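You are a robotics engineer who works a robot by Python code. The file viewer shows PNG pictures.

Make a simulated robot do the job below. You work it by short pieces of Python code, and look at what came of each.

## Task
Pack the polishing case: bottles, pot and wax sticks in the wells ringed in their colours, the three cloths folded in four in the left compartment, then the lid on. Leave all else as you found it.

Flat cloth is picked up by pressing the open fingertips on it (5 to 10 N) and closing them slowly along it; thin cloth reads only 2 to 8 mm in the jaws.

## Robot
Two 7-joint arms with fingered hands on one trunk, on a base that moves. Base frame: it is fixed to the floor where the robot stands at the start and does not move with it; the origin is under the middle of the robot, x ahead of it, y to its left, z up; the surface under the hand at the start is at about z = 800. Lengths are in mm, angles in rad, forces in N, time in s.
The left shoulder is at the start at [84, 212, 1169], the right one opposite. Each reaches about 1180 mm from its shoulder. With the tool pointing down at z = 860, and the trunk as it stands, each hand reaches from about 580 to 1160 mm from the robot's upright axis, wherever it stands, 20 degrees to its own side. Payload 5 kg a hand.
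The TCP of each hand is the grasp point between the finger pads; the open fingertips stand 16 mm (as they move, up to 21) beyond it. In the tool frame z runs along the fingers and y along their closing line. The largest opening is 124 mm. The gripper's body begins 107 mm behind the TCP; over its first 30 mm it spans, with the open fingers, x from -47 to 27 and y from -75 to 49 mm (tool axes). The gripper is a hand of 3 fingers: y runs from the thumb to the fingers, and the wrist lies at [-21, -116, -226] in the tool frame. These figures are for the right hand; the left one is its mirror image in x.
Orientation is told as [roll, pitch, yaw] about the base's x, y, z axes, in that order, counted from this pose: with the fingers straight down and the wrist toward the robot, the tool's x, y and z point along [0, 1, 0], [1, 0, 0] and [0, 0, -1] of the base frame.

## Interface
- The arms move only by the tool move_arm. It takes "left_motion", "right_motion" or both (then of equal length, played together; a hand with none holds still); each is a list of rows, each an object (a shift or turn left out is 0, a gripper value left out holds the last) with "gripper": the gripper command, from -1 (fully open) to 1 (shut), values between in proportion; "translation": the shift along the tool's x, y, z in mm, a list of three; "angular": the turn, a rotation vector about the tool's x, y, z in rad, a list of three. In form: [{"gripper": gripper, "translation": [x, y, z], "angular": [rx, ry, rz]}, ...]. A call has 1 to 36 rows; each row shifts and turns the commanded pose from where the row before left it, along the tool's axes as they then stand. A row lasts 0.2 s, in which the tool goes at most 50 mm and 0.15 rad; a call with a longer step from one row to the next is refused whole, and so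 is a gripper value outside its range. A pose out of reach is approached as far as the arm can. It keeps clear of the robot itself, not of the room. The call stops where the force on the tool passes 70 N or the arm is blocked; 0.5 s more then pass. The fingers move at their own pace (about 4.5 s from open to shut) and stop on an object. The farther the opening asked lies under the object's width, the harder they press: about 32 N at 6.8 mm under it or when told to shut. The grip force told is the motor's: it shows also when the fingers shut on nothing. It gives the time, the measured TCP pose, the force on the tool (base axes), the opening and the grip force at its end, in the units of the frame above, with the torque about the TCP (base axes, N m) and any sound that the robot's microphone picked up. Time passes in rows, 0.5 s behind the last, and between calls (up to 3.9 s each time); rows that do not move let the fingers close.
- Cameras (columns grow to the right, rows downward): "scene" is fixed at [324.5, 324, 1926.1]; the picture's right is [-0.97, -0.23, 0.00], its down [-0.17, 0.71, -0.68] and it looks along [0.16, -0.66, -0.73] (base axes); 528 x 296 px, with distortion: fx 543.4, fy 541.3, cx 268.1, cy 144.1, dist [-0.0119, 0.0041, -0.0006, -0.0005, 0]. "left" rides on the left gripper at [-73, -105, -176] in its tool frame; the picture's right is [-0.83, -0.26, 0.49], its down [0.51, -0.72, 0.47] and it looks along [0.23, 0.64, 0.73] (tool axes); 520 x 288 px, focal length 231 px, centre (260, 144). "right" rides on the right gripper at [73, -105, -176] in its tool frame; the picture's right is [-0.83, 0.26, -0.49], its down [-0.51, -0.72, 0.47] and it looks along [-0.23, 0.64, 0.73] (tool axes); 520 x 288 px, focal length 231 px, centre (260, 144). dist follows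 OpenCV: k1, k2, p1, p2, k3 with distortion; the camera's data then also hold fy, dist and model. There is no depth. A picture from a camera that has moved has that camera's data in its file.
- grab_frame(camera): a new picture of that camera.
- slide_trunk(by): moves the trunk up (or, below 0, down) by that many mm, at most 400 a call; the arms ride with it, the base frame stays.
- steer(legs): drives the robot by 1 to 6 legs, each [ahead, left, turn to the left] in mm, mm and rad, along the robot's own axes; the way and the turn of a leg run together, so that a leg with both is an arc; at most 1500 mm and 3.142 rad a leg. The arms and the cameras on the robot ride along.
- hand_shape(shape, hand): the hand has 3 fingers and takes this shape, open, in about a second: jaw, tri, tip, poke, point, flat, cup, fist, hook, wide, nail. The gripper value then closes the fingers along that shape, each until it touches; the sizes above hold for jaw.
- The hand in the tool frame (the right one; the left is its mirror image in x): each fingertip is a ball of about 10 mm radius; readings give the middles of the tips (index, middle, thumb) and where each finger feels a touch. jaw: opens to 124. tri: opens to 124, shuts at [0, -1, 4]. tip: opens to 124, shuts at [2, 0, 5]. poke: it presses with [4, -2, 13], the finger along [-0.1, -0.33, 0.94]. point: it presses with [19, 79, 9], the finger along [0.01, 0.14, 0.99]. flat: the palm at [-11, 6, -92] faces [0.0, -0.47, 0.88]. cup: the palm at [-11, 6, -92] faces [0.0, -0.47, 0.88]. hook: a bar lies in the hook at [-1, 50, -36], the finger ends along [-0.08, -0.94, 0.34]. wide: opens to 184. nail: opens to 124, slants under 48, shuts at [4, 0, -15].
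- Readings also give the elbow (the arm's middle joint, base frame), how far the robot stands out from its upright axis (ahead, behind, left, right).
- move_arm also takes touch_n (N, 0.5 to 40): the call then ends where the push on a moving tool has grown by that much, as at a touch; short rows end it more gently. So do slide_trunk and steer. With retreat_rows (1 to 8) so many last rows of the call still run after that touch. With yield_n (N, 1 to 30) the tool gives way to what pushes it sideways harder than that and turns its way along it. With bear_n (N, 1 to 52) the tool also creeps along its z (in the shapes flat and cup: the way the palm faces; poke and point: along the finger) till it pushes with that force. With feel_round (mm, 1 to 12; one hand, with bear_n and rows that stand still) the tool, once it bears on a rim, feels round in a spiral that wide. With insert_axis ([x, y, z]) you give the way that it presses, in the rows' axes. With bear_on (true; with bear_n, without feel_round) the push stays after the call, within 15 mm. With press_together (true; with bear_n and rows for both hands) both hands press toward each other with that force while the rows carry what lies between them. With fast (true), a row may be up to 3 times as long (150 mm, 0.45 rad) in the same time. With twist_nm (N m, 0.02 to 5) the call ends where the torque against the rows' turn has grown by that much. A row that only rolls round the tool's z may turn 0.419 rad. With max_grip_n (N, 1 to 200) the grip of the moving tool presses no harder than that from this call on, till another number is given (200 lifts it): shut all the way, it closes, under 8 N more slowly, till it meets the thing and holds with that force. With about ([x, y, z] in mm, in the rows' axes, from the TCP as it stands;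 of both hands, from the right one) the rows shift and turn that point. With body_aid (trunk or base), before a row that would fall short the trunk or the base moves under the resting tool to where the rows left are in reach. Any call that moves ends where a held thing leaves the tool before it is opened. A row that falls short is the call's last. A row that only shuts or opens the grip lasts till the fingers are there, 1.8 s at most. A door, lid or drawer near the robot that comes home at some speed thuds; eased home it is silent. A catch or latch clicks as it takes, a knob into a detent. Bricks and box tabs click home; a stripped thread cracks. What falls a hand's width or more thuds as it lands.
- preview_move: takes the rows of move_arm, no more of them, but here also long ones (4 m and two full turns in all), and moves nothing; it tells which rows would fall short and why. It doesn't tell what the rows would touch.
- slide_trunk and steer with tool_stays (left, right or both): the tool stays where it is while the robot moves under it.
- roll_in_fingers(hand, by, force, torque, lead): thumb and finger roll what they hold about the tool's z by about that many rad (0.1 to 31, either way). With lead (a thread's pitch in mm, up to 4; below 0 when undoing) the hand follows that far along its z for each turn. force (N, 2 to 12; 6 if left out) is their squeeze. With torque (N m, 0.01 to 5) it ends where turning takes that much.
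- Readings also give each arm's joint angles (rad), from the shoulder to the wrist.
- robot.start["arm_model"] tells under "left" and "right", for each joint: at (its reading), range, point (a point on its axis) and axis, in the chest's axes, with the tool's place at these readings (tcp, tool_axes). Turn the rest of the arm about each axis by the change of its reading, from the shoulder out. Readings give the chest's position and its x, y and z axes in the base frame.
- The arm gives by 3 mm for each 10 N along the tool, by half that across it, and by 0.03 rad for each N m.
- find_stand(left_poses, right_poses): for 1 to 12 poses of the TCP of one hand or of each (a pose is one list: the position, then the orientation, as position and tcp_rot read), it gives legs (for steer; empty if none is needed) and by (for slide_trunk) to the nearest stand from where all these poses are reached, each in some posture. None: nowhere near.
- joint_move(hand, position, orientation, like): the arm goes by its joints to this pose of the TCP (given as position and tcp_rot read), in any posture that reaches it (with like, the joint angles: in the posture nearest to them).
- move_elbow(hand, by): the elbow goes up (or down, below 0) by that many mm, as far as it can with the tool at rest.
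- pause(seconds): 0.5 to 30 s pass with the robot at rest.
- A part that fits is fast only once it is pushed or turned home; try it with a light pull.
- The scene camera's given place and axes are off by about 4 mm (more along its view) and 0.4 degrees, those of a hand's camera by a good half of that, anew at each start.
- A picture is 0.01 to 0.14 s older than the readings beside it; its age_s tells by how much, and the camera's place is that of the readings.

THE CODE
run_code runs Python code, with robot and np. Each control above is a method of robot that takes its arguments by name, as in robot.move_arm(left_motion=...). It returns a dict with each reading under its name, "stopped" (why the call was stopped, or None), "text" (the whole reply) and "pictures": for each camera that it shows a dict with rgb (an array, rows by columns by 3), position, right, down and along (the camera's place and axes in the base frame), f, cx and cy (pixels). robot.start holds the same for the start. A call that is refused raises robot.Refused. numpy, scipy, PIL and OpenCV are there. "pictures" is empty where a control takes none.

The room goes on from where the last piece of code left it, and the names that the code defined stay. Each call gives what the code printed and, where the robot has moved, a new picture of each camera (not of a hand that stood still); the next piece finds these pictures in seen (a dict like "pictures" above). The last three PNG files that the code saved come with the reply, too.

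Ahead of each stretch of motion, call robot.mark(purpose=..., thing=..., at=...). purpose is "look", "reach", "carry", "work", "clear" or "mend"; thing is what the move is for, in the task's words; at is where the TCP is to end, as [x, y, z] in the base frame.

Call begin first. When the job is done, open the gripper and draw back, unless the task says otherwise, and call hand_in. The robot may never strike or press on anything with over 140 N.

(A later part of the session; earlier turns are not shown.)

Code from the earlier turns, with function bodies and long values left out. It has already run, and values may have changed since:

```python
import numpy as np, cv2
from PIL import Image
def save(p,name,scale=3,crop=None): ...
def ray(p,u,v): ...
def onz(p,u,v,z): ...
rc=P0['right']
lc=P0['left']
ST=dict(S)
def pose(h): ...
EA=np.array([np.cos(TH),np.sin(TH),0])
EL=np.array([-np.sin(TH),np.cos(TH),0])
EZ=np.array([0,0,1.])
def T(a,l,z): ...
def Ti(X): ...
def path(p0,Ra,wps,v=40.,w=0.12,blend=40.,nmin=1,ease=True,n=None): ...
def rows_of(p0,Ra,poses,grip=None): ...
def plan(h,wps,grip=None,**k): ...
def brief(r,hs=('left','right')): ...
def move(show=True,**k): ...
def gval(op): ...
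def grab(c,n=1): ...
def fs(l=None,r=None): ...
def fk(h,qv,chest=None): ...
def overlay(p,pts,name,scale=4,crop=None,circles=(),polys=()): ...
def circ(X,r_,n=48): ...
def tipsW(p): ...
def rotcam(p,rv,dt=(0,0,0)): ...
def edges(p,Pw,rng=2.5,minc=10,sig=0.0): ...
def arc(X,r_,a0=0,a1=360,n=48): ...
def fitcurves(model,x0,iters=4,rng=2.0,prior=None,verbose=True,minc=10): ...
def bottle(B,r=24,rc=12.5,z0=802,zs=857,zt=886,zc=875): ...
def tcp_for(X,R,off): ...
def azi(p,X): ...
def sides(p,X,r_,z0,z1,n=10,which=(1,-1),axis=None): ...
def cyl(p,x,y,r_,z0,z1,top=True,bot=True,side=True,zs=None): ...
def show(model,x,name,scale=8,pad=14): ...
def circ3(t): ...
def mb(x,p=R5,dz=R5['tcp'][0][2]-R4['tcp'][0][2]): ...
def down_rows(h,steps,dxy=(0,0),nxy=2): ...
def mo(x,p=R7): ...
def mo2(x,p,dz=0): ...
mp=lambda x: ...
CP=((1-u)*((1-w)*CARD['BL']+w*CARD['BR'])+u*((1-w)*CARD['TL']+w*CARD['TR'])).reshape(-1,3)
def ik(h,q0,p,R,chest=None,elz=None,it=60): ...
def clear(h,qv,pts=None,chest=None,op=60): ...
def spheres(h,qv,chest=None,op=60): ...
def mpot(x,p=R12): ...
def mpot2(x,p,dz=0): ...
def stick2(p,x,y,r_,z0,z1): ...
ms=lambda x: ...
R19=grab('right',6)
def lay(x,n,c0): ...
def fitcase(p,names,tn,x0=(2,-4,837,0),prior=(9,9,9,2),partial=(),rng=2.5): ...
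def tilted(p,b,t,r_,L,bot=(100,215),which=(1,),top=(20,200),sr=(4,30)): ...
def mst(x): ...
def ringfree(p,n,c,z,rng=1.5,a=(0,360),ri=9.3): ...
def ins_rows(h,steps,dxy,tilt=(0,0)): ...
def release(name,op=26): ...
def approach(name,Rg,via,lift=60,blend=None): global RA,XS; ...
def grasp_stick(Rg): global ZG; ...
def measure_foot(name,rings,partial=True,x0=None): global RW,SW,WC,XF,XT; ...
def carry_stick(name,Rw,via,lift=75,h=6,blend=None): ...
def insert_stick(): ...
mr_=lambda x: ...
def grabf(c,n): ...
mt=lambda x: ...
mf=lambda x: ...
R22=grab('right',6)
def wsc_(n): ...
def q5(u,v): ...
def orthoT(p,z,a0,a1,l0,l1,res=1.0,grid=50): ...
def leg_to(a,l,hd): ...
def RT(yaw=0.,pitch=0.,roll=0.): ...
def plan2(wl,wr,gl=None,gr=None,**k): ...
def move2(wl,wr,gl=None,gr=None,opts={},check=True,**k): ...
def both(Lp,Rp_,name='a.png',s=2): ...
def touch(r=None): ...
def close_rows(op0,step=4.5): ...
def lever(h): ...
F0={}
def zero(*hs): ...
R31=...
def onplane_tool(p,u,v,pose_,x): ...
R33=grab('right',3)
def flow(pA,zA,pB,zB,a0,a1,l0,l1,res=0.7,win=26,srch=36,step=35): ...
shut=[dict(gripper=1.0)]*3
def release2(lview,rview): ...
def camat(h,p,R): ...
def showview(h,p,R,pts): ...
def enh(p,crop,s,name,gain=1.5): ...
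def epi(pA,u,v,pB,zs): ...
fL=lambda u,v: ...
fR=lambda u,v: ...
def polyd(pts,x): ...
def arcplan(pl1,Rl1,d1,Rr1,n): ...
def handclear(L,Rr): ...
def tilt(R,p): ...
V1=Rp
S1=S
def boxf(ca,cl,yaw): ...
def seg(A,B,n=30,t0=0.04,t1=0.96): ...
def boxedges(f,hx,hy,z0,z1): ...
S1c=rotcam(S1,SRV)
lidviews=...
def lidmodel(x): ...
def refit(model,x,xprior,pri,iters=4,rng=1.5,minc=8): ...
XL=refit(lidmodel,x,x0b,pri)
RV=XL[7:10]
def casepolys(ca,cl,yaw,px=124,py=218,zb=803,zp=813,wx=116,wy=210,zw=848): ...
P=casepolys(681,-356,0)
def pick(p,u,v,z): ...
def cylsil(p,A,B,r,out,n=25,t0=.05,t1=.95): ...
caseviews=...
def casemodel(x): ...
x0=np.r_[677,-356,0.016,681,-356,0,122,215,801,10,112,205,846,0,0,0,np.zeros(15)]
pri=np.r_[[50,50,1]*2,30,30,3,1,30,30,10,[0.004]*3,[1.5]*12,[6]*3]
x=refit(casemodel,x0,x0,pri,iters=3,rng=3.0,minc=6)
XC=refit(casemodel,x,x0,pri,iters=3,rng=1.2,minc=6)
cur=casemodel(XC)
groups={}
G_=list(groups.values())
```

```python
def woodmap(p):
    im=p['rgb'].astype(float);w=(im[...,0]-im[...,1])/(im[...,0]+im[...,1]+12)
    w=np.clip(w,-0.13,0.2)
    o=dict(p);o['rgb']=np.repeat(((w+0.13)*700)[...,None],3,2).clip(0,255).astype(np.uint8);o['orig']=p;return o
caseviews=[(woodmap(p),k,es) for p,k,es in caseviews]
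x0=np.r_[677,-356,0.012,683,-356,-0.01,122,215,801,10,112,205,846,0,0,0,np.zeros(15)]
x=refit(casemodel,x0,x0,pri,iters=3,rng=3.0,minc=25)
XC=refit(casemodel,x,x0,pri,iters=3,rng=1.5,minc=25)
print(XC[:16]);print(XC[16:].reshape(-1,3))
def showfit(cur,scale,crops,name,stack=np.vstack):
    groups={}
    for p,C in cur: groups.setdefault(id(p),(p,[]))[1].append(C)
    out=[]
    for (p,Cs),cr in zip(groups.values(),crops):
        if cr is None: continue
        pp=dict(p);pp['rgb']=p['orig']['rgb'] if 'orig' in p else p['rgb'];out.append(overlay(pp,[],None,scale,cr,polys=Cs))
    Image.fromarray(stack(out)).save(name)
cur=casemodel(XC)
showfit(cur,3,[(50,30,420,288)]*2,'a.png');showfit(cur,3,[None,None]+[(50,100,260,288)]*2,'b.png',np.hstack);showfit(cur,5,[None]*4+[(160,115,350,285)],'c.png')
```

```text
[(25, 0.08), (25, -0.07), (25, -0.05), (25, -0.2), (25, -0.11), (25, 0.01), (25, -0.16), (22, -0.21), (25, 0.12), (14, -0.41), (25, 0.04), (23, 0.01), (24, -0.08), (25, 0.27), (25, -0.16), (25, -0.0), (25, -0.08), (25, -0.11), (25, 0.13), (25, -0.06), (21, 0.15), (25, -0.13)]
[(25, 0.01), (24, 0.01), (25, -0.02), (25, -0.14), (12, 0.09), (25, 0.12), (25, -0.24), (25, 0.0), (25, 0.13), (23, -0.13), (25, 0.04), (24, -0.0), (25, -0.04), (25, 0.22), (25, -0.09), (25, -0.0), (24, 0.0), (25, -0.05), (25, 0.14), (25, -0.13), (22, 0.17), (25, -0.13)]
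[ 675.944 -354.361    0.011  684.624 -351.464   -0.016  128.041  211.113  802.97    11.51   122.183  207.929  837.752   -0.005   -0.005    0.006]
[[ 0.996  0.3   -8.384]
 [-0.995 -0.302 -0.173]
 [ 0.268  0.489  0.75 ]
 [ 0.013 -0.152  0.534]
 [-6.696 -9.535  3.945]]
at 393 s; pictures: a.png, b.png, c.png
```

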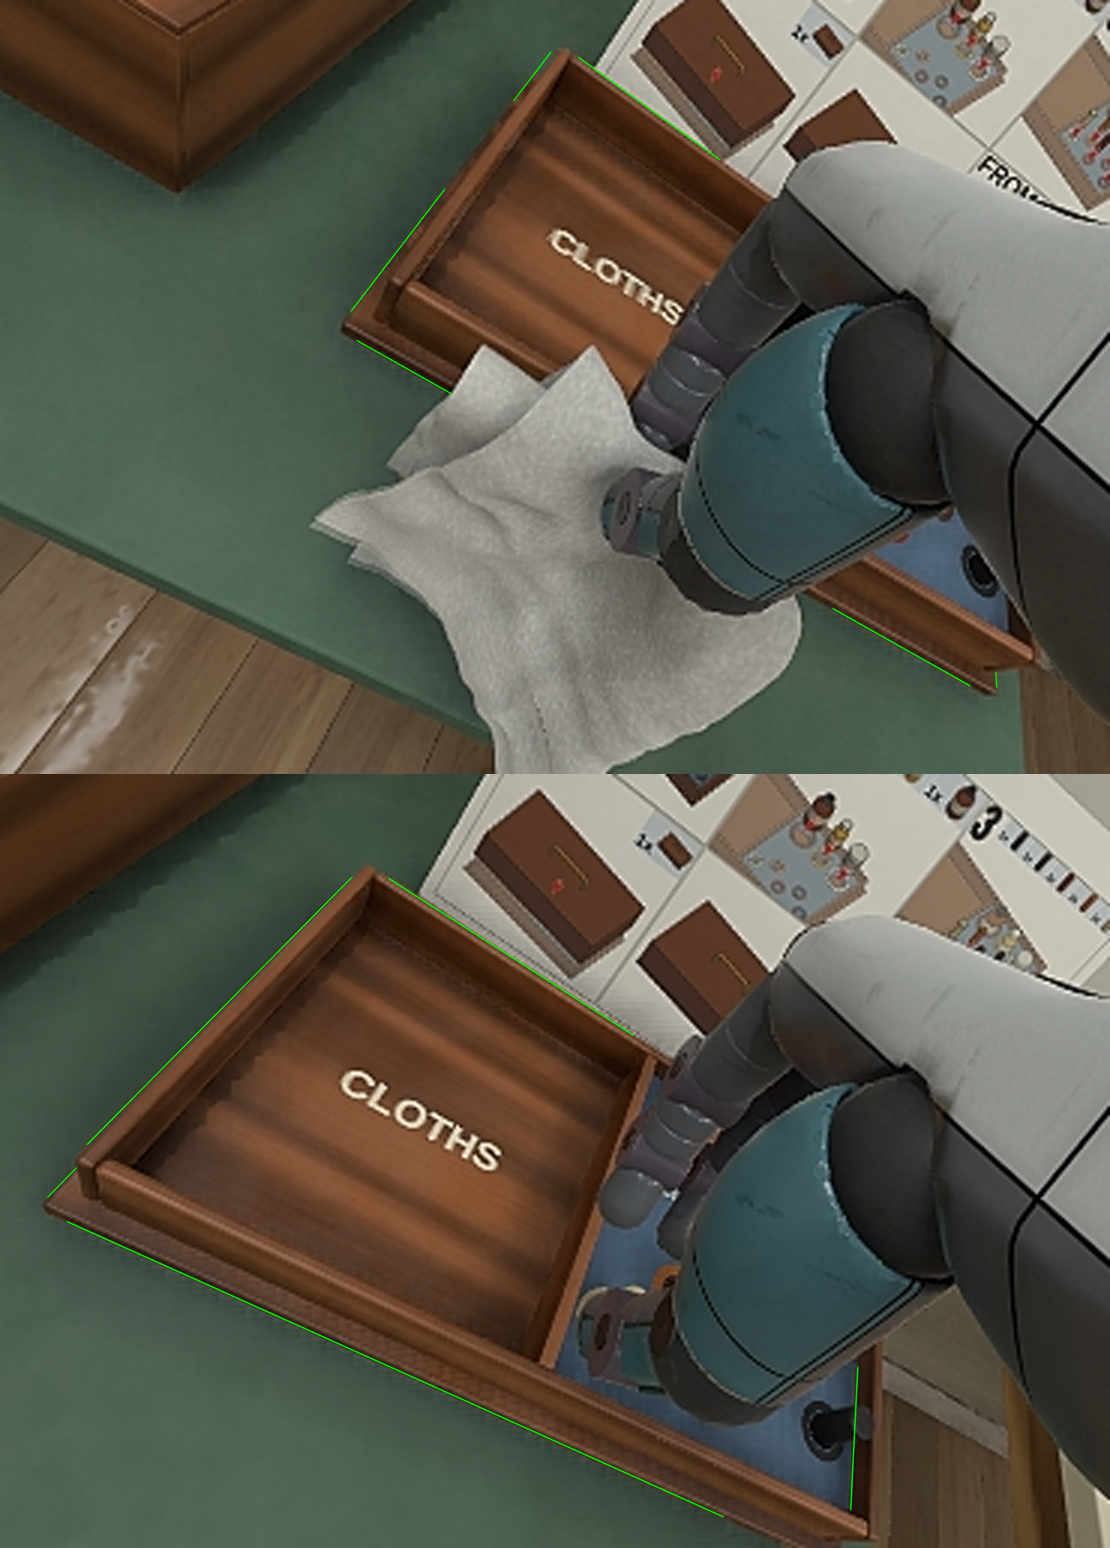

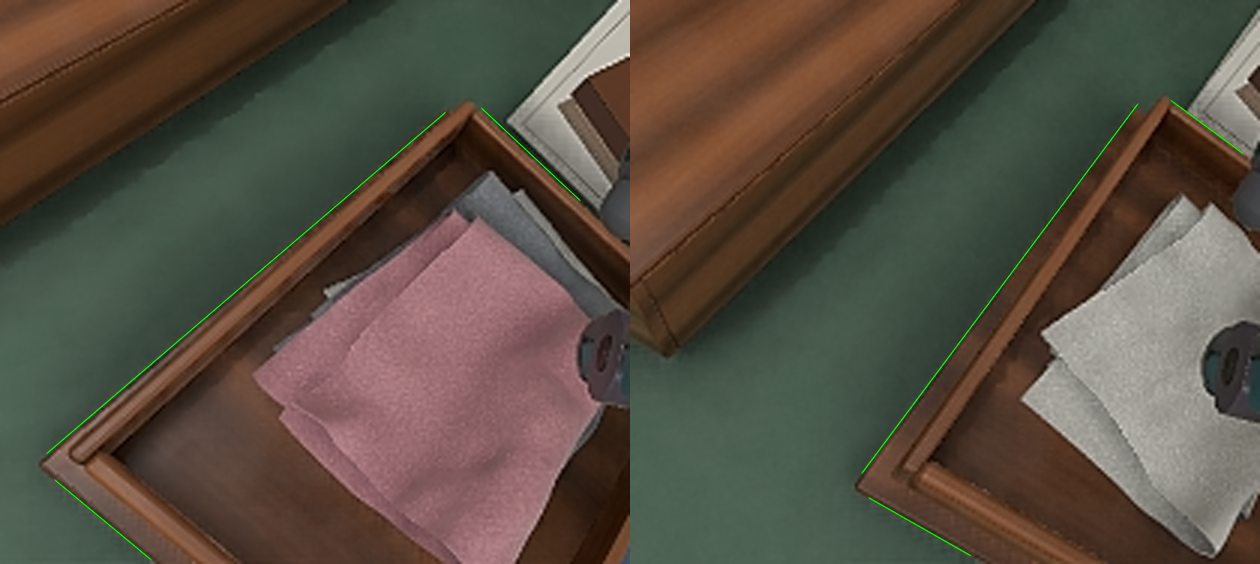

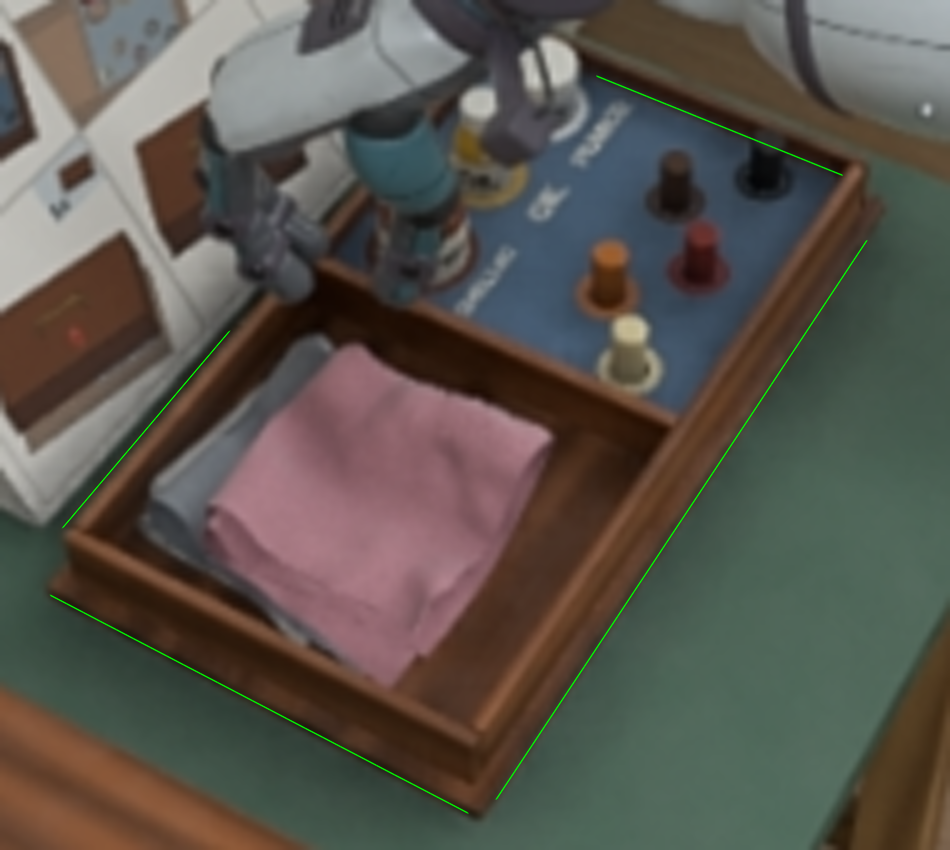

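```python
def crops(lst,s=12,h=14):
    out=[]
    for p,u,v in lst:
        im=cv2.copyMakeBorder(p['rgb'],20,20,20,20,cv2.BORDER_CONSTANT)[v-h+20:v+h+20,u-h+20:u+h+20]
        im=cv2.resize(np.clip(im*1.7,0,255).astype(np.uint8),None,fx=s,fy=s,interpolation=cv2.INTER_CUBIC)
        cv2.putText(im,'%d,%d'%(u-h,v-h),(3,14),0,0.5,(255,255,0),1);out.append(im)
    while len(out)%4: out.append(np.zeros_like(out[0]))
    return np.vstack([np.hstack(out[i:i+4]) for i in range(0,len(out),4)])
Image.fromarray(crops([(V1,72,254),(V1,203,138),(R33,134,260),(R33,224,139),(R31,173,135),(R31,234,54),(R31,386,251),(R22,75,168),(S1,177,230),(S1,255,270),(S1,331,153),(R22,174,68)])).save('a.png')
```

```text
at 393 s; pictures: a.png
```

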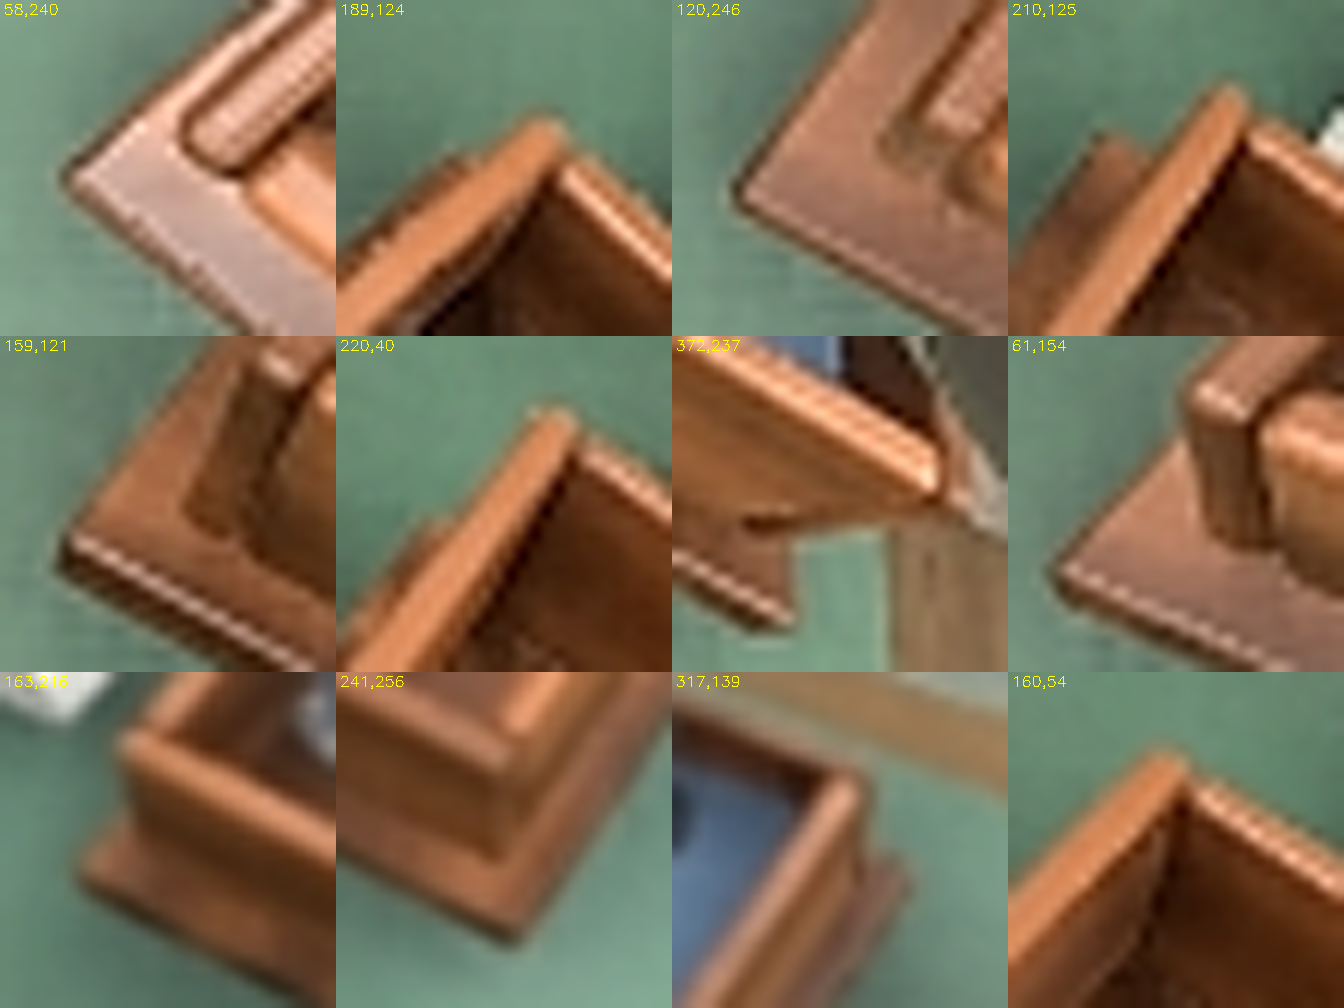

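```python
def tp(o,x,y): return o[0]+(x+.5)/12-.5,o[1]+(y+.5)/12-.5
for zp in (812,814.5):
    print('plate top z',zp)
    for nm,p,o,x,y in [('V1 nl',V1,(58,240),60,181),('V1 fl',V1,(189,124),126,153),('R33 nl',R33,(120,246),58,196),('R33 fl',R33,(210,125),93,131),('R33 wall nl',R33,(120,246),200,150),
        ('R31 nl',R31,(159,121),64,197),('R31 fl',R31,(220,40),92,182),('R31 nr',R31,(372,237),124,286),('R31 wall nl',R31,(159,121),182,176),('R31 wall nr',R31,(372,237),78,196),
        ('R22 nl',R22,(61,154),42,237),('R22 wall nl',R22,(61,154),195,202)]:
        print('  ',nm,pick(p,*tp(o,x,y),zp),np.round(Ti(onz(p,*tp(o,x,y),zp)),1))
for nm,o,x,y,z in [('S fl',(163,216),78,194,810),('S nl bot',(241,256),180,277,800),('S nr',(317,139),240,200,810),('S wall nl',(241,256),167,190,810)]:
    print(nm,np.round(Ti(onz(S1c,*tp(o,x,y),z)),1),np.round(Ti(onz(S1,*tp(o,x,y),z)),1))
```

```text
plate top z 812
   V1 nl [ 560.7 -140.2  812. ] [ 563.2 -137.2  812. ]
   V1 fl [ 806.6 -142.9  812. ] [ 810.3 -138.9  812. ]
   R33 nl [ 559.8 -139.2  812. ] [ 562.8 -136.7  812. ]
   R33 fl [ 805.2 -141.4  812. ] [ 809.9 -138.1  812. ]
   R33 wall nl [ 569.2 -148.5  812. ] [ 572.2 -145.9  812. ]
   R31 nl [ 549.2 -143.8  812. ] [ 552.7 -141.1  812. ]
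   R31 fl [ 794.1 -141.6  812. ] [ 802.1 -137.7  812. ]
   R31 nr [ 554.3 -581.6  812. ] [ 557.8 -578.2  812. ]
   R31 wall nl [ 559.9 -153.   812. ] [ 563.5 -150.4  812. ]
   R31 wall nr [ 564.1 -572.2  812. ] [ 567.6 -569.   812. ]
   R22 nl [ 546.2 -144.3  812. ] [ 549.2 -141.5  812. ]
   R22 wall nl [ 555.7 -152.6  812. ] [ 558.8 -149.8  812. ]
plate top z 814.5
   V1 nl [ 560.8 -140.6  814.5] [ 563.3 -137.6  814.5]
   V1 fl [ 805.1 -143.2  814.5] [ 808.8 -139.2  814.5]
   R33 nl [ 559.6 -139.2  814.5] [ 562.6 -136.7  814.5]
   R33 fl [ 803.3 -141.4  814.5] [ 807.9 -138.1  814.5]
   R33 wall nl [ 568.9 -148.4  814.5] [ 571.9 -145.9  814.5]
   R31 nl [ 547.7 -144.2  814.5] [ 551.2 -141.5  814.5]
   R31 fl [ 790.6 -142.   814.5] [ 798.5 -138.1  814.5]
   R31 nr [ 552.8 -578.4  814.5] [ 556.3 -575.   814.5]
   R31 wall nl [ 558.3 -153.3  814.5] [ 561.9 -150.7  814.5]
   R31 wall nr [ 562.5 -569.   814.5] [ 566.  -565.9  814.5]
   R22 nl [ 545.5 -145.1  814.5] [ 548.5 -142.3  814.5]
   R22 wall nl [ 555.  -153.4  814.5] [ 558.  -150.6  814.5]
S fl [ 807.4 -138.6  810. ] [ 795.7 -127.2  810. ]
S nl bot [ 560.9 -136.   800. ] [ 551.3 -124.8  800. ]
S nr [ 554.6 -570.7  810. ] [ 543.5 -554.4  810. ]
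S wall nl [ 569.5 -146.2  810. ] [ 559.9 -135.   810. ]
at 393 s; pictures: none, as the robot has not moved
```

```python
RH=RT(np.pi/2,0)
wps=[(T(770,-20,1020),RT(1.2,0.02)),(T(785,74,1000),RH)]
rows=plan('right',wps,gval(46),v=34,w=0.11,blend=60)
p1=T(785,74,1000)
more=rows_of(p1,RH,[(T(785,74,936),RH),(T(785,74,1000),RH),(T(660,-60,1070),RT(0.8)),(T(680,-357,1070),RT(0)),(T(680,-357,946),RT(0))])
print(len(rows),robot.preview_move(right_motion=rows+more)['text'])
qv=ST['right_joint angles']
for p_,R_ in wps+[(T(785,74,936),RH),(T(660,-60,1070),RT(0.8)),(T(680,-357,1070),RT(0)),(T(680,-357,946),RT(0))]:
    qv,e=ik('right',qv,p_,R_);print(np.round(qv,2),round(e,1),Ti(fk('right',qv)[2][3]),clear('right',qv,CP))
```

```text
14 every row is in reach
right fingertips at the last pose, as now bent (base frame): [[581.0, -526.0, 940.0], [575.0, -549.0, 940.0], [535.0, -521.0, 942.0]]
[ 1.36  0.95 -1.3   1.17  1.96 -1.18 -1.13] 0.0 [ 311.713 -185.243 1287.939] (195, 'tip')
[ 1.37  0.76 -1.3   1.05  1.99 -1.35 -1.41] 0.0 [ 372.817 -121.447 1269.454] (210, 'wrist')
[ 1.3   0.72 -1.31  0.97  1.99 -1.3  -1.49] 0.0 [ 375.647 -106.859 1242.057] (179, 'wrist')
[ 1.35  1.31 -1.33  1.66  1.82 -0.93 -0.59] 0.0 [ 167.702 -269.719 1334.213] (265, 'tip')
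[ 1.35  1.39 -1.33  1.25  1.66 -0.82 -0.2 ] 0.1 [ 135.148 -280.007 1345.546] (205, 'knuckle')
[ 1.2   1.32 -1.39  1.16  1.76 -0.62 -0.29] 0.0 [ 157.77  -269.942 1310.539] (147, 'knuckle')
at 393 s; pictures: scene
```

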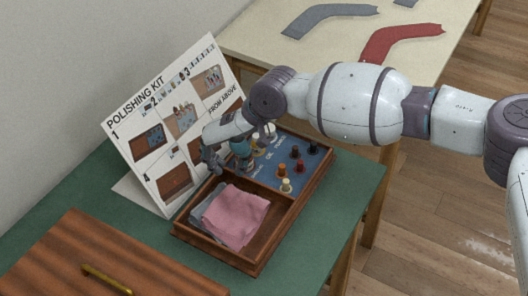

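```python
robot.mark(purpose='reach',thing='lid',at=[float(x) for x in T(785,74,936)])
wps=[(T(770,-10,1018),RT(1.25,0.02)),(T(785,74,992),RH)]
r=move(right_motion=plan('right',wps,gval(46),v=34,w=0.11,blend=60));touch()
V2=grab('right',10);S2_=grab('scene',16)
f=boxf(*XL[:3]);E=boxedges(f,XL[3],XL[4],803,902)
P=[seg(*e,t0=0,t1=1) for k,e in E.items() if k in('nearT','leftT','rightT')]+[np.array([f(-68,0,902),f(-68,0,936),f(68,0,936),f(68,0,902)])]
overlay(rotcam(V2,RV),[],'a.png',2,None,polys=P);enh(V2,(130,90,400,288),4,'b.png',1.6);save(S2_,'c.png',2)
```

```text
t 396.0 stopped: None
  right [776.2, -141.5, 992.0] T [785.531  73.819 992.   ] [0.005, -0.003, 1.295] F [-0.1, 0.3, 0.0] M [-0.04, -0.02, -0.01] open 46.4 grip 0.0 elbow [330.8, -219.0, 1287.0]
   left_fingertips: [[-7.5, 39.0, 4.8], [15.0, 40.7, 5.2], [0.0, -40.9, 2.7]]
   right_fingertips: [[7.2, 32.3, 5.3], [-16.0, 32.8, 4.4], [0.4, -33.4, 2.9]]
at 396 s; pictures: scene, right, a.png, b.png, c.png
```

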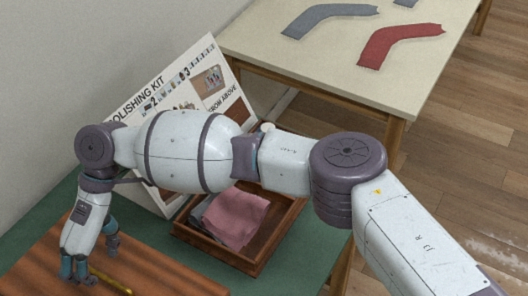

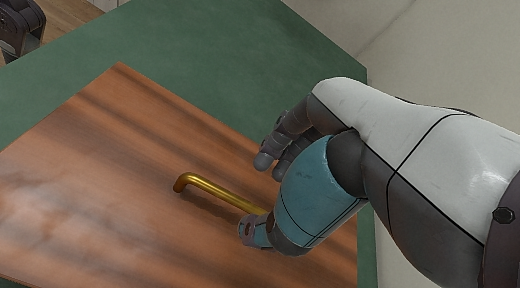

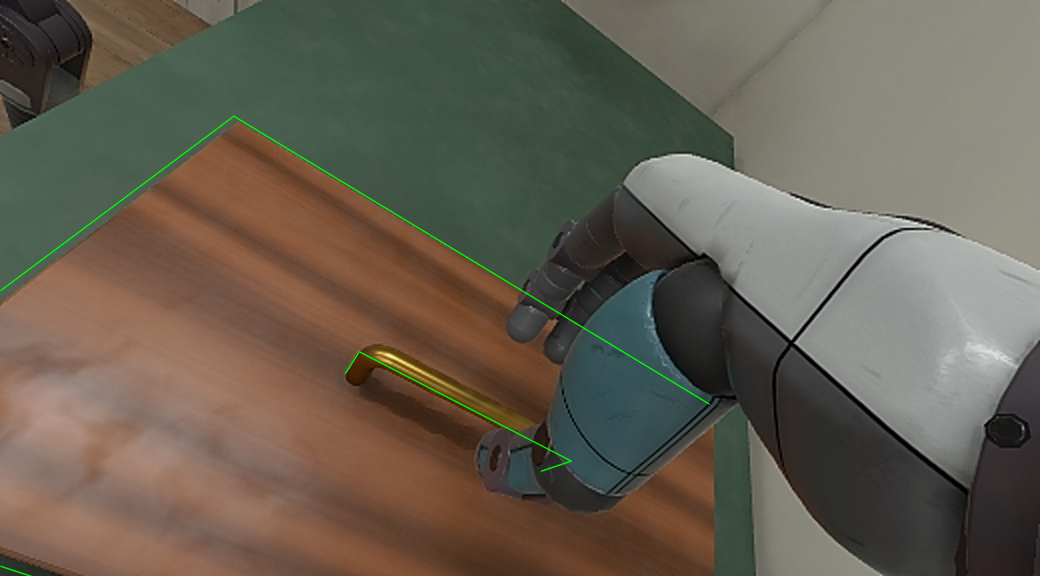

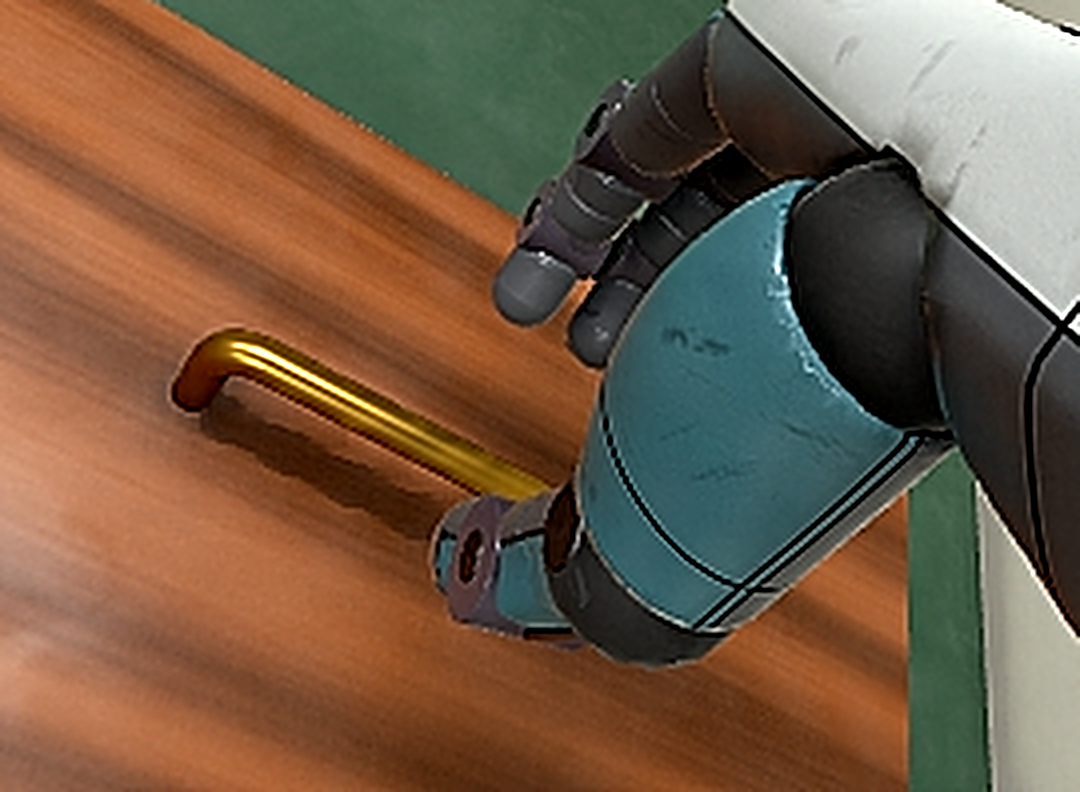

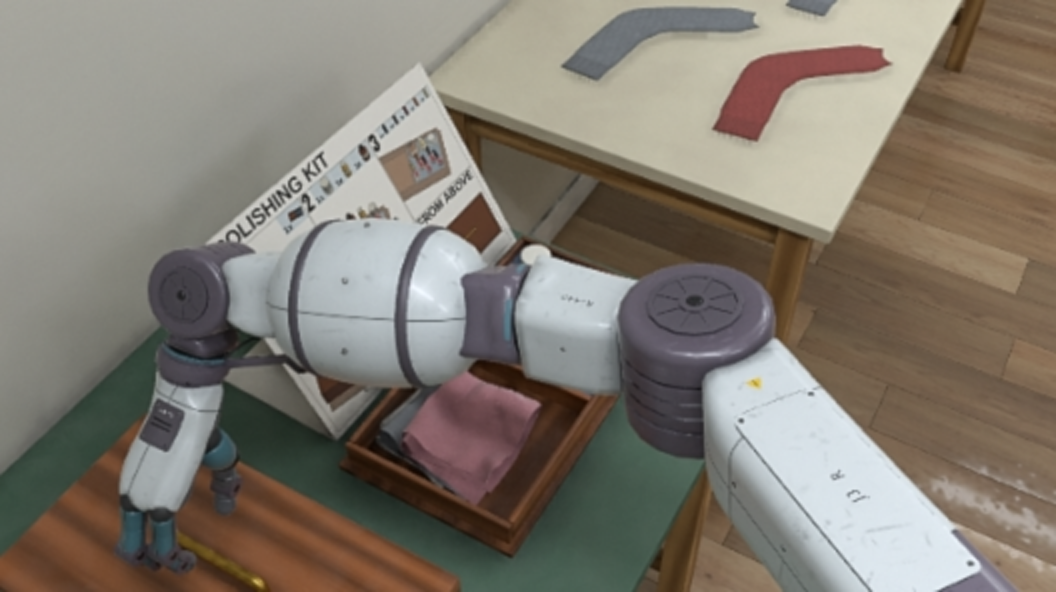

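```python
lidviews2=lidviews+[(V2,[('nearT',.5,.97),('leftT',.02,.33),('rightT',.27,.34),('farT',.42,.7)])]
hv=[(len(lidviews2)-1,.12,.6),(2,.15,.85),(5,.1,.85),(7,.1,.85)]
def lidmodel2(x,rv=None):
    f=boxf(x[0],x[1],x[2]);E=boxedges(f,x[3],x[4],x[5],x[6]);o=[];pps=[]
    for i,(p,es) in enumerate(lidviews2):
        rv=x[7:10] if p is not lc and p is not S1c else np.zeros(3)
        pp=rotcam(p,rv,x[13+3*i:16+3*i]);pps.append(pp)
        for nm,t0,t1 in es: o.append((pp,seg(*E[nm],25,t0,t1)))
    hh,hl,hr=x[10:13]
    for i,t0,t1 in hv[:2]:
        for sg in(1,-1):
            up=np.cross(EA,f(0,0,x[6])-pps[i]['position'])*sg
            o.append((pps[i],cylsil(pps[i],f(-hl,0,x[6]+hh),f(hl,0,x[6]+hh),hr,up,20,t0,t1)))
    for i,ends in[(len(lidviews2)-1,[-1]),(2,[-1,1]),(3,[-1,1])]:
        for e_ in ends:
            for sg in(1,-1):
                up=np.cross(EZ,f(e_*hl,0,x[6])-pps[i]['position'])*sg
                o.append((pps[i],cylsil(pps[i],f(e_*hl,0,x[6]),f(e_*hl,0,x[6]+20),hr,up,8,.1,.9)))
    return o
x0=np.r_[785.5,74.5,0,215,122,801,900,-0.005,0,0,36,65,6,XL[10:],0,0,0];x0[-3:]=[-2,0,2]
xp=x0.copy();xp[7:10]=0;xp[13:]=0
pri=np.r_[50,50,1,50,50,50,50,[0.005]*3,20,20,3,[2.0]*(3*len(lidviews2))];pri[13+15:16+15]=5;pri[13+21:16+21]=6
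x=x0.copy();x[:10]=XL[:10]
x=refit(lidmodel2,x,xp,pri,iters=3,rng=4.0,minc=14)
XL2=refit(lidmodel2,x,xp,pri,iters=3,rng=1.5,minc=8)
print(XL2[:13]);print(XL2[13:].reshape(-1,3))
cur=lidmodel2(XL2)
showfit(cur,2,[None,None,(0,0,520,288),None,None,None,None,None,(0,0,520,288)],'a.png')
```

```text
[(25, 0.3), (25, -0.26), (6, 0.32), (25, -0.15), (25, 0.14), (25, 0.01), (25, 0.01), (18, 0.02), (25, -0.02), (25, 0.01), (25, -1.36), (23, -0.01), (21, -0.1), (24, 0.55), (25, 0.31), (24, -0.98), (18, -0.0), (17, -0.2), (21, -0.03), (25, 0.01), (0, None), (21, -0.03), (25, -0.01), (23, -0.01), (24, 0.02), (25, 0.06), (25, 0.11), (0, None), (21, 0.11), (19, 1.4), (20, -1.1), (5, -0.79), (15, 0.17), (8, -0.46), (8, 0.18), (8, -0.1), (6, 0.64), (7, -0.21), (8, 0.32), (8, -0.35), (8, 0.38), (0, None), (0, None)]
[(25, 0.14), (25, -0.11), (6, 0.29), (25, -0.08), (25, 0.1), (25, 0.02), (25, 0.0), (19, 0.01), (24, 0.03), (25, -0.16), (24, -0.04), (23, -0.03), (22, 0.08), (25, 0.5), (25, 0.25), (24, -0.89), (18, -0.06), (17, -0.14), (25, -0.01), (25, -0.0), (7, 0.07), (25, 0.0), (25, 0.01), (25, -0.01), (25, -0.0), (25, 0.02), (25, 0.04), (0, None), (21, 0.11), (20, 0.2), (6, -1.44), (4, -0.09), (15, -0.08), (8, -0.28), (8, -0.05), (8, 0.05), (7, 0.48), (7, -0.14), (8, 0.18), (8, -0.18), (8, 0.25), (0, None), (0, None)]
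[785.8    75.037   0.002 214.734 122.143 801.077 901.417  -0.006  -0.     -0.     37.905  65.672   5.609]
[[  0.326  -0.16    2.73 ]
 [  0.448   0.271   2.498]
 [ -1.514  -0.486  -1.098]
 [  0.771   1.494 -11.07 ]
 [  1.526  -0.455   0.797]
 [ -0.031  -2.488   4.117]
 [ -0.72   -0.849  -0.754]
 [ -2.325  -4.119   0.787]
 [ -0.584   1.358  -0.975]]
at 396 s; pictures: a.png
```

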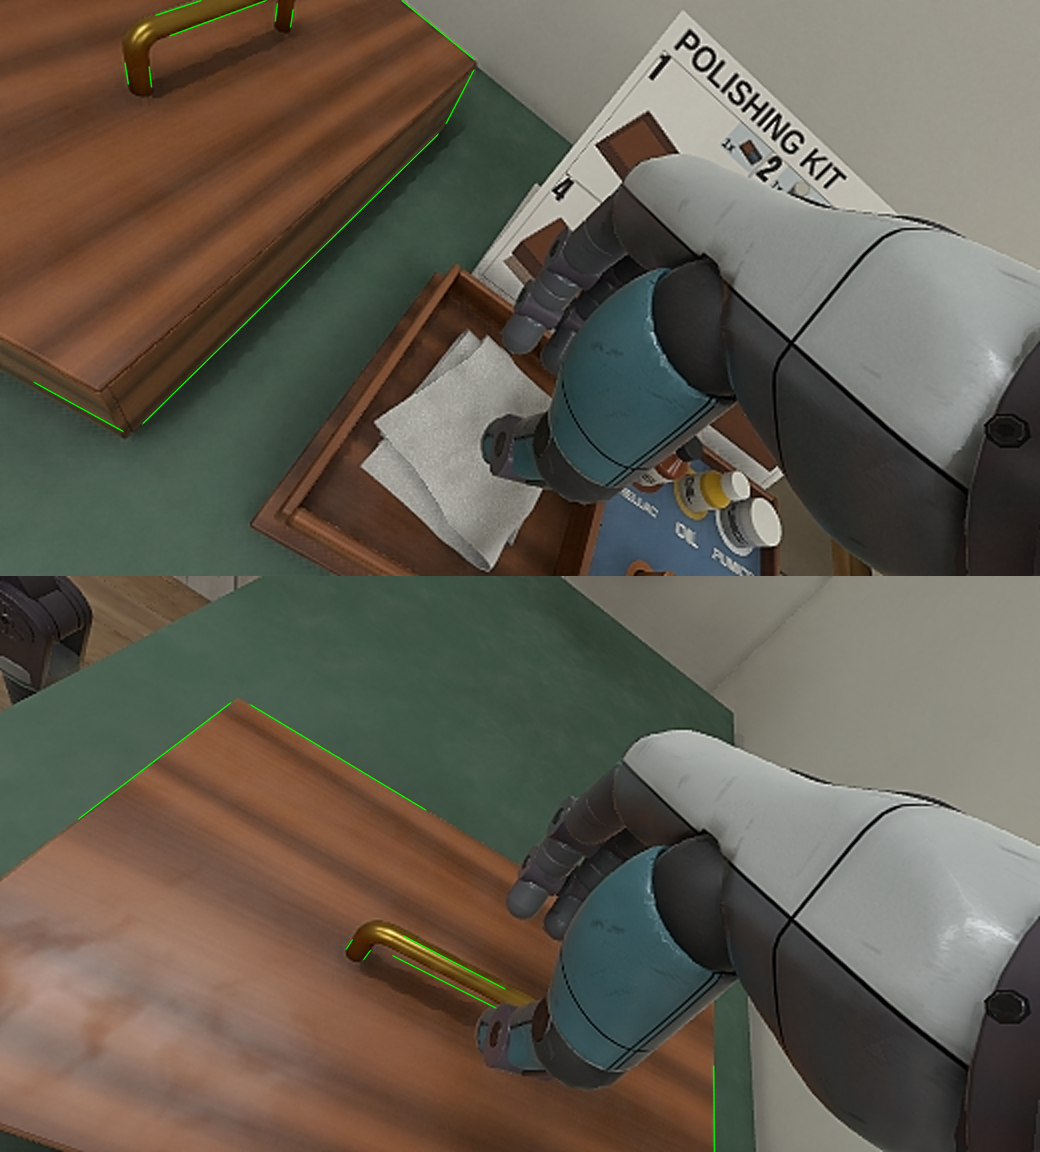

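```python
V2c=rotcam(V2,[-0.006,0,0])
g=lambda x,y:(130+(x+.5)/4-.5,90+(y+.5)/4-.5)
def onl(p,u,v,l):
    o,d=ray(p,u,v);return o+d*(l-o@EL)/(d@EL)
for pp in (V2,V2c,rotcam(V2,RV)):
    # single view fit of the top rectangle with the known width
    def m1(x):
        E=boxedges(boxf(x[0],x[1],x[2]),x[3],122.1,803,x[4])
        return [(pp,seg(*E[nm],25,t0,t1)) for nm,t0,t1 in [('nearT',.5,.97),('leftT',.02,.33),('rightT',.285,.34),('farT',.42,.7)]]
    x1=np.array([786.5,74,0.002,215,902]);y=refit(m1,x1,x1,np.array([50,50,1,1.5,50]),iters=3,rng=2.5)
    print(y)
    b0=Ti(onz(pp,*g(190,393),y[4]));print(' post',b0)
    for x_,y_ in [(300,377),(400,430),(480,472)]: print('  bar',Ti(onl(pp,*g(x_,y_),y[1])),Ti(onl(pp,*g(x_,y_),b0[1])))
print(np.linalg.norm(onl(V2c,*g(400,410),74)-V2c['position'])*40*np.cos(0.49)/4/231)
```

```text
[(25, 0.02), (25, 0.01), (0, None), (21, 0.0)]
[785.794  76.346   0.003 214.999 902.697]
 post [720.033  77.287 902.697]
  bar [740.841  76.346 945.829] [741.084  77.287 943.905]
  bar [770.916  76.346 945.425] [771.42   77.287 943.498]
  bar [796.209  76.346 945.298] [796.933  77.287 943.369]
[(25, 0.0), (25, 0.01), (0, None), (20, 0.01)]
[786.832  74.159   0.    215.    902.205]
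 post [720.762  75.925 902.205]
  bar [741.236  74.159 947.397] [741.708  75.925 943.738]
  bar [771.082  74.159 946.858] [772.05   75.925 943.19 ]
  bar [796.219  74.159 946.616] [797.605  75.925 942.944]
[(25, 0.01), (25, 0.01), (0, None), (20, -0.01)]
[788.778  72.401   0.001 215.001 902.23 ]
 post [721.893  74.766 902.23 ]
  bar [741.936  72.401 949.042] [742.595  74.766 944.094]
  bar [771.531  72.401 948.599] [772.861  74.766 943.641]
  bar [796.463  72.401 948.437] [798.358  74.766 943.476]
9.220507435864763
at 396 s; pictures: none, as the robot has not moved
```

```python
GL=T(784,76.8,945)
robot.mark(purpose='reach',thing='lid',at=[float(x) for x in GL])
r=move(right_motion=plan('right',[(T(784,76.8,975),RH),(GL,RH)],gval(34),v=14,blend=10));zero('right')
V3=grab('right',4)
r=move(right_motion=shut[:2]);touch()
V4=grab('right',6)
Image.fromarray(np.vstack([cv2.resize(p['rgb'][110:270,130:400],None,fx=4,fy=4,interpolation=cv2.INTER_CUBIC) for p in (V3,V4)])).save('a.png')
```

```text
t 397.4 stopped: None
  right [775.6, -138.0, 944.8] T [784.007  77.026 944.8  ] [0.005, -0.003, 1.294] F [0.2, 0.3, 0.4] M [-0.09, 0.02, 0.02] open 32.5 grip 0.1 elbow [334.9, -208.9, 1262.1]
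t 399.8 stopped: None
  right [776.1, -138.7, 944.1] T [784.677  76.488 944.1  ] [0.005, -0.004, 1.29] F [0.1, 0.2, -1.7] M [-0.04, -0.05, -0.13] open 4.4 grip 31.9 elbow [333.8, -210.0, 1261.9]
   left_fingertips: [[-7.5, 39.0, 4.8], [15.0, 40.7, 5.2], [0.0, -40.9, 2.7]]
   right_fingertips: [[14.2, 12.5, 5.1], [-15.2, 12.8, 3.5], [2.1, -12.7, 3.2]]
   right_touch: [[13.7, 7.1, 3.7], [-15.1, 6.0, 3.4], [2.4, -6.1, 2.5]]
at 400 s; pictures: scene, right, a.png
```

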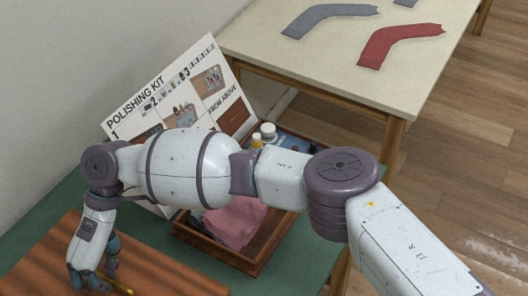

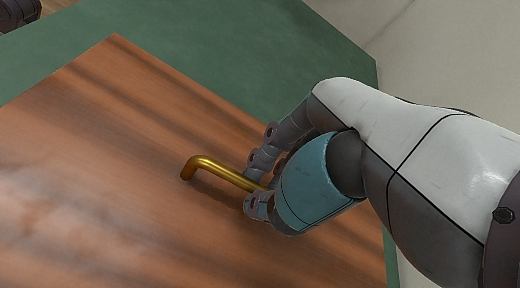

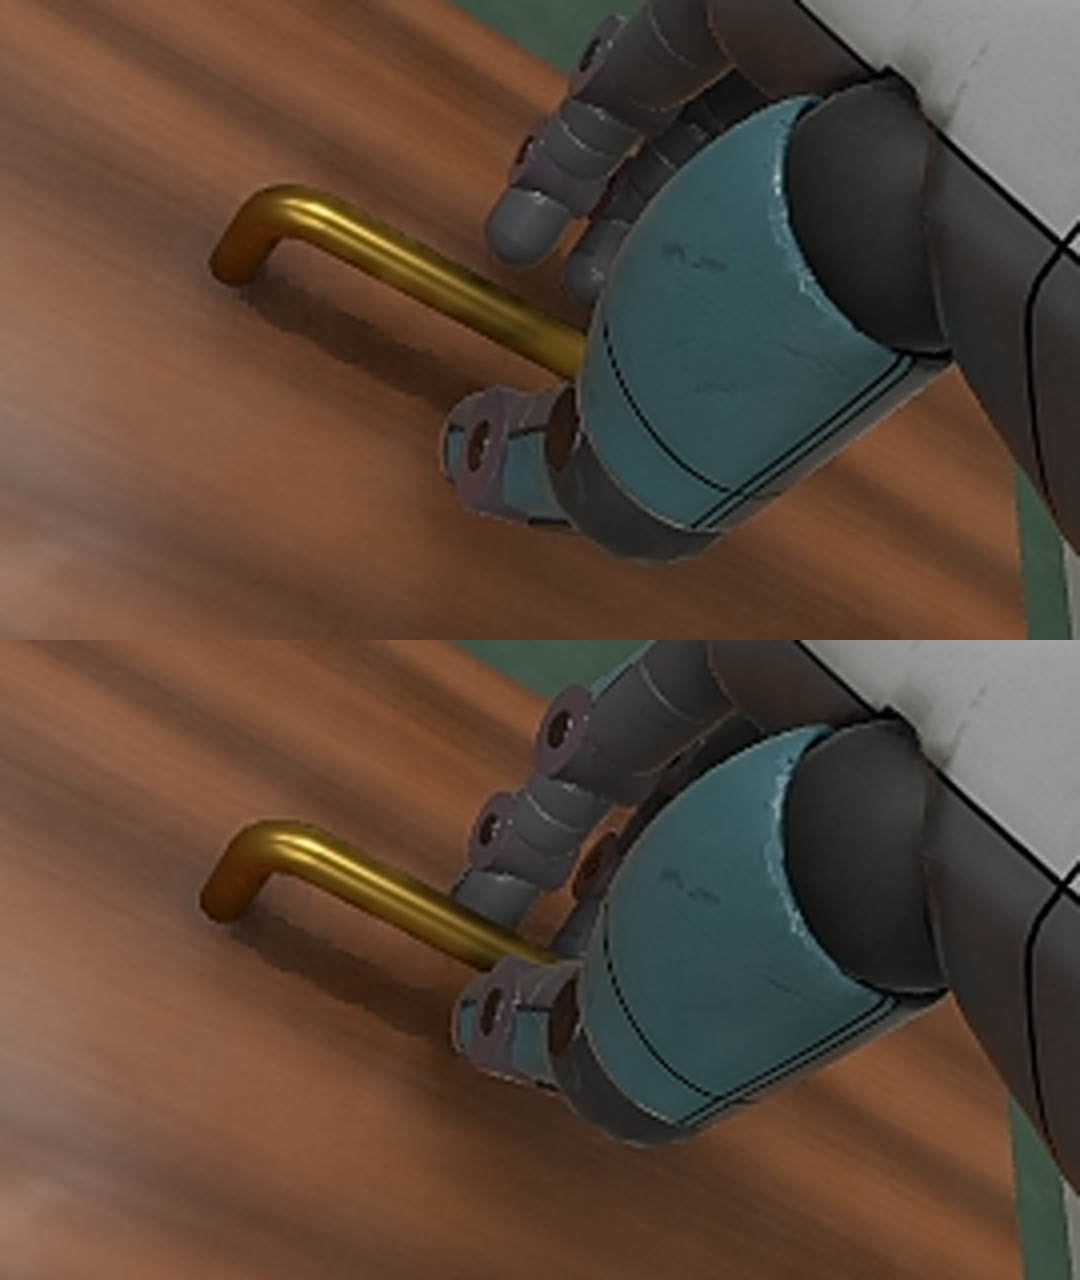

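```python
robot.mark(purpose='carry',thing='lid',at=[float(x) for x in T(681,-356,954)])
p,R=pose('right')
r=move(right_motion=plan('right',[(p+np.array([0,0,45.]),RH)],1.0,v=9)+[dict(),dict()]);touch()
print(np.array(ST['right_ft_force'])-F0['right'][0],np.array(ST['right_moment'])-F0['right'][1],ST['right_mean force'])
V5=grab('right',6)
Image.fromarray(np.vstack([cv2.resize(p['rgb'],None,fx=2,fy=2,interpolation=cv2.INTER_CUBIC) for p in (V4,V5)])).save('a.png')
```

```text
t 402.0 stopped: None
  right [776.2, -138.5, 990.2] T [784.719  76.707 990.2  ] [0.002, 0.005, 1.3] F [0.0, 0.2, -6.8] M [-0.04, 0.0, 0.0] open 3.8 grip 32.1 elbow [330.1, -220.0, 1285.9]
   left_fingertips: [[-7.5, 39.0, 4.8], [15.0, 40.7, 5.2], [0.0, -40.9, 2.7]]
   right_fingertips: [[11.3, 10.6, 4.4], [-15.7, 13.6, 4.8], [1.5, -13.5, 4.2]]
   right_touch: [[10.8, 4.9, 3.9], [-15.2, 6.4, 3.2], [-0.1, -6.4, 3.4]]
[-0.2 -0.1 -7.2] [ 0.05 -0.02 -0.02] [0.07, 0.36, -5.91]
at 402 s; pictures: scene, right, a.png
```

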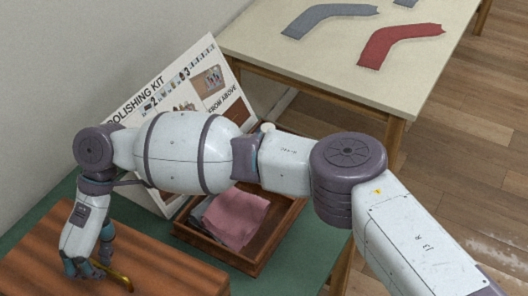

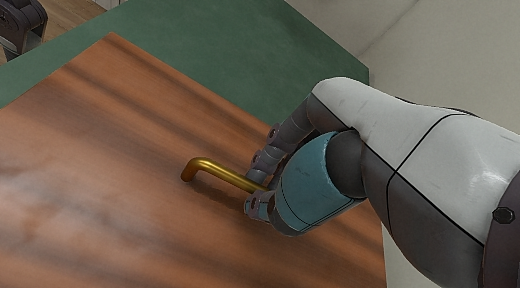

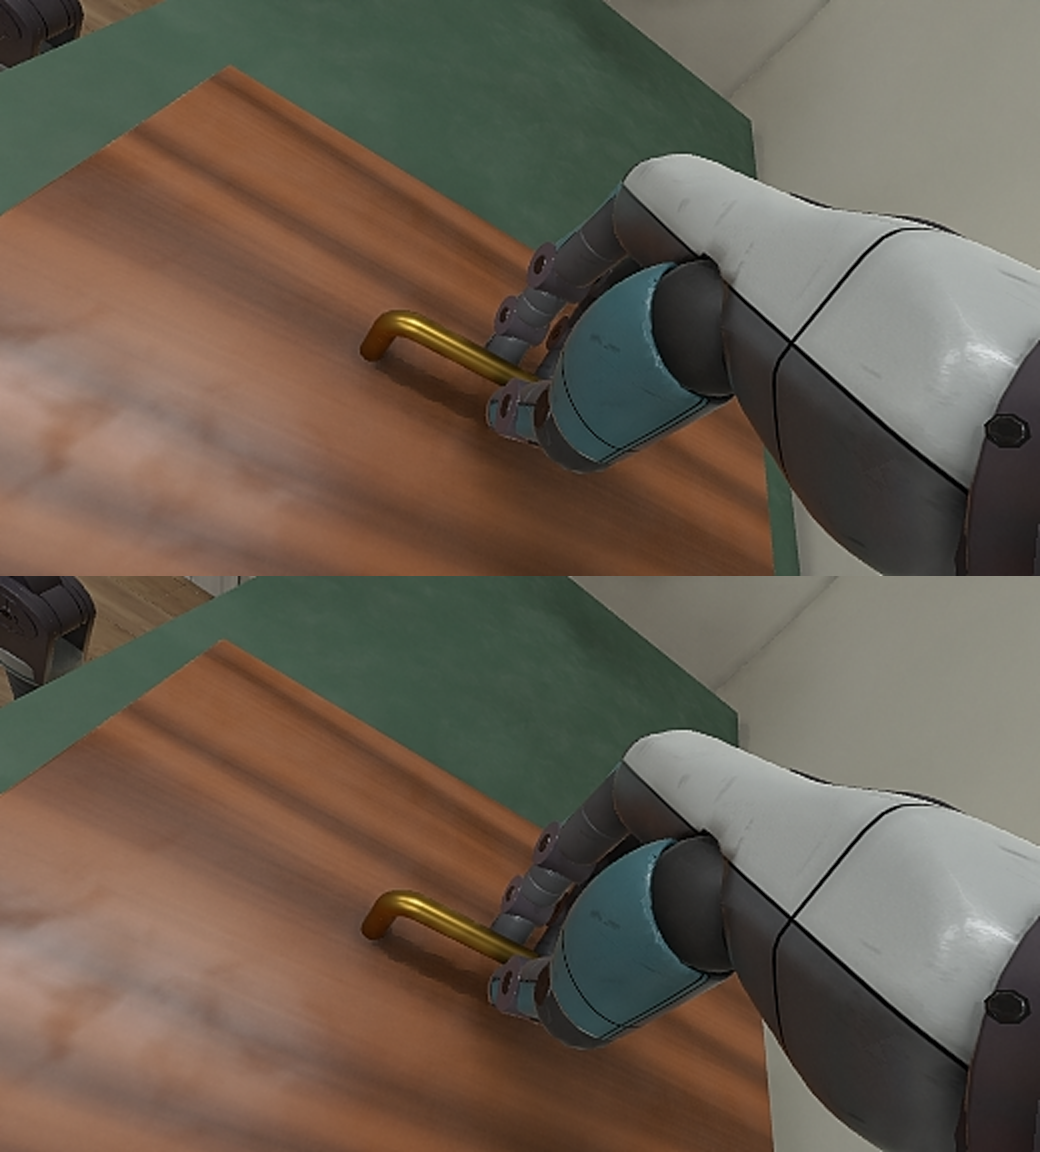

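```python
RF=RT(-0.012,0)
wps=[(T(740,60,1050),RT(1.35)),(T(665,-70,1080),RT(0.55)),(T(675,-270,1080),RT(0.03)),(T(681,-356,1072),RF)]
poses=path(*pose('right'),wps,v=26,w=0.07,blend=[40,90,50])
print(len(poses))
pts=np.array([[x,y,z] for x in np.linspace(-215,215,23) for y in np.linspace(-122,122,13) for z in (43,90,142) if abs(x)>214 or abs(y)>121])
out=[]
for p_,R_ in poses:
    W=p_+pts@R_.T;WT=np.stack([W@EA,W@EL,W[:,2]],1)
    dc=np.min(np.linalg.norm(W[:,None]-CP[None],axis=2))
    over=(WT[:,1]<-135)&(WT[:,0]>550)&(WT[:,0]<810)
    out.append((int(dc),int(WT[over,2].min()) if over.any() else None,int(WT[:,0].min())))
print(out)
rows=rows_of(*pose('right'),poses,1.0)
pv=robot.preview_move(right_motion=rows)['text'];print(pv)
```

```text
28
[(119, None, 560), (105, None, 542), (85, None, 525), (65, None, 510), (45, None, 497), (23, None, 485), (25, 915, 475), (31, 918, 467), (37, 920, 461), (39, 923, 456), (38, 926, 451), (32, 928, 448), (23, 931, 447), (12, 933, 448), (7, 934, 451), (17, 936, 456), (24, 937, 463), (32, 937, 471), (39, 937, 481), (47, 938, 493), (54, 938, 506), (63, 937, 519), (71, 937, 534), (78, 936, 547), (78, 935, 551), (77, 933, 555), (75, 931, 556), (75, 930, 556)]
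every row is in reach
right fingertips at the last pose, as now bent (base frame): [[573.0, -520.0, 1065.0], [568.0, -546.0, 1065.0], [548.0, -523.0, 1066.0]]
at 402 s; pictures: scene
```

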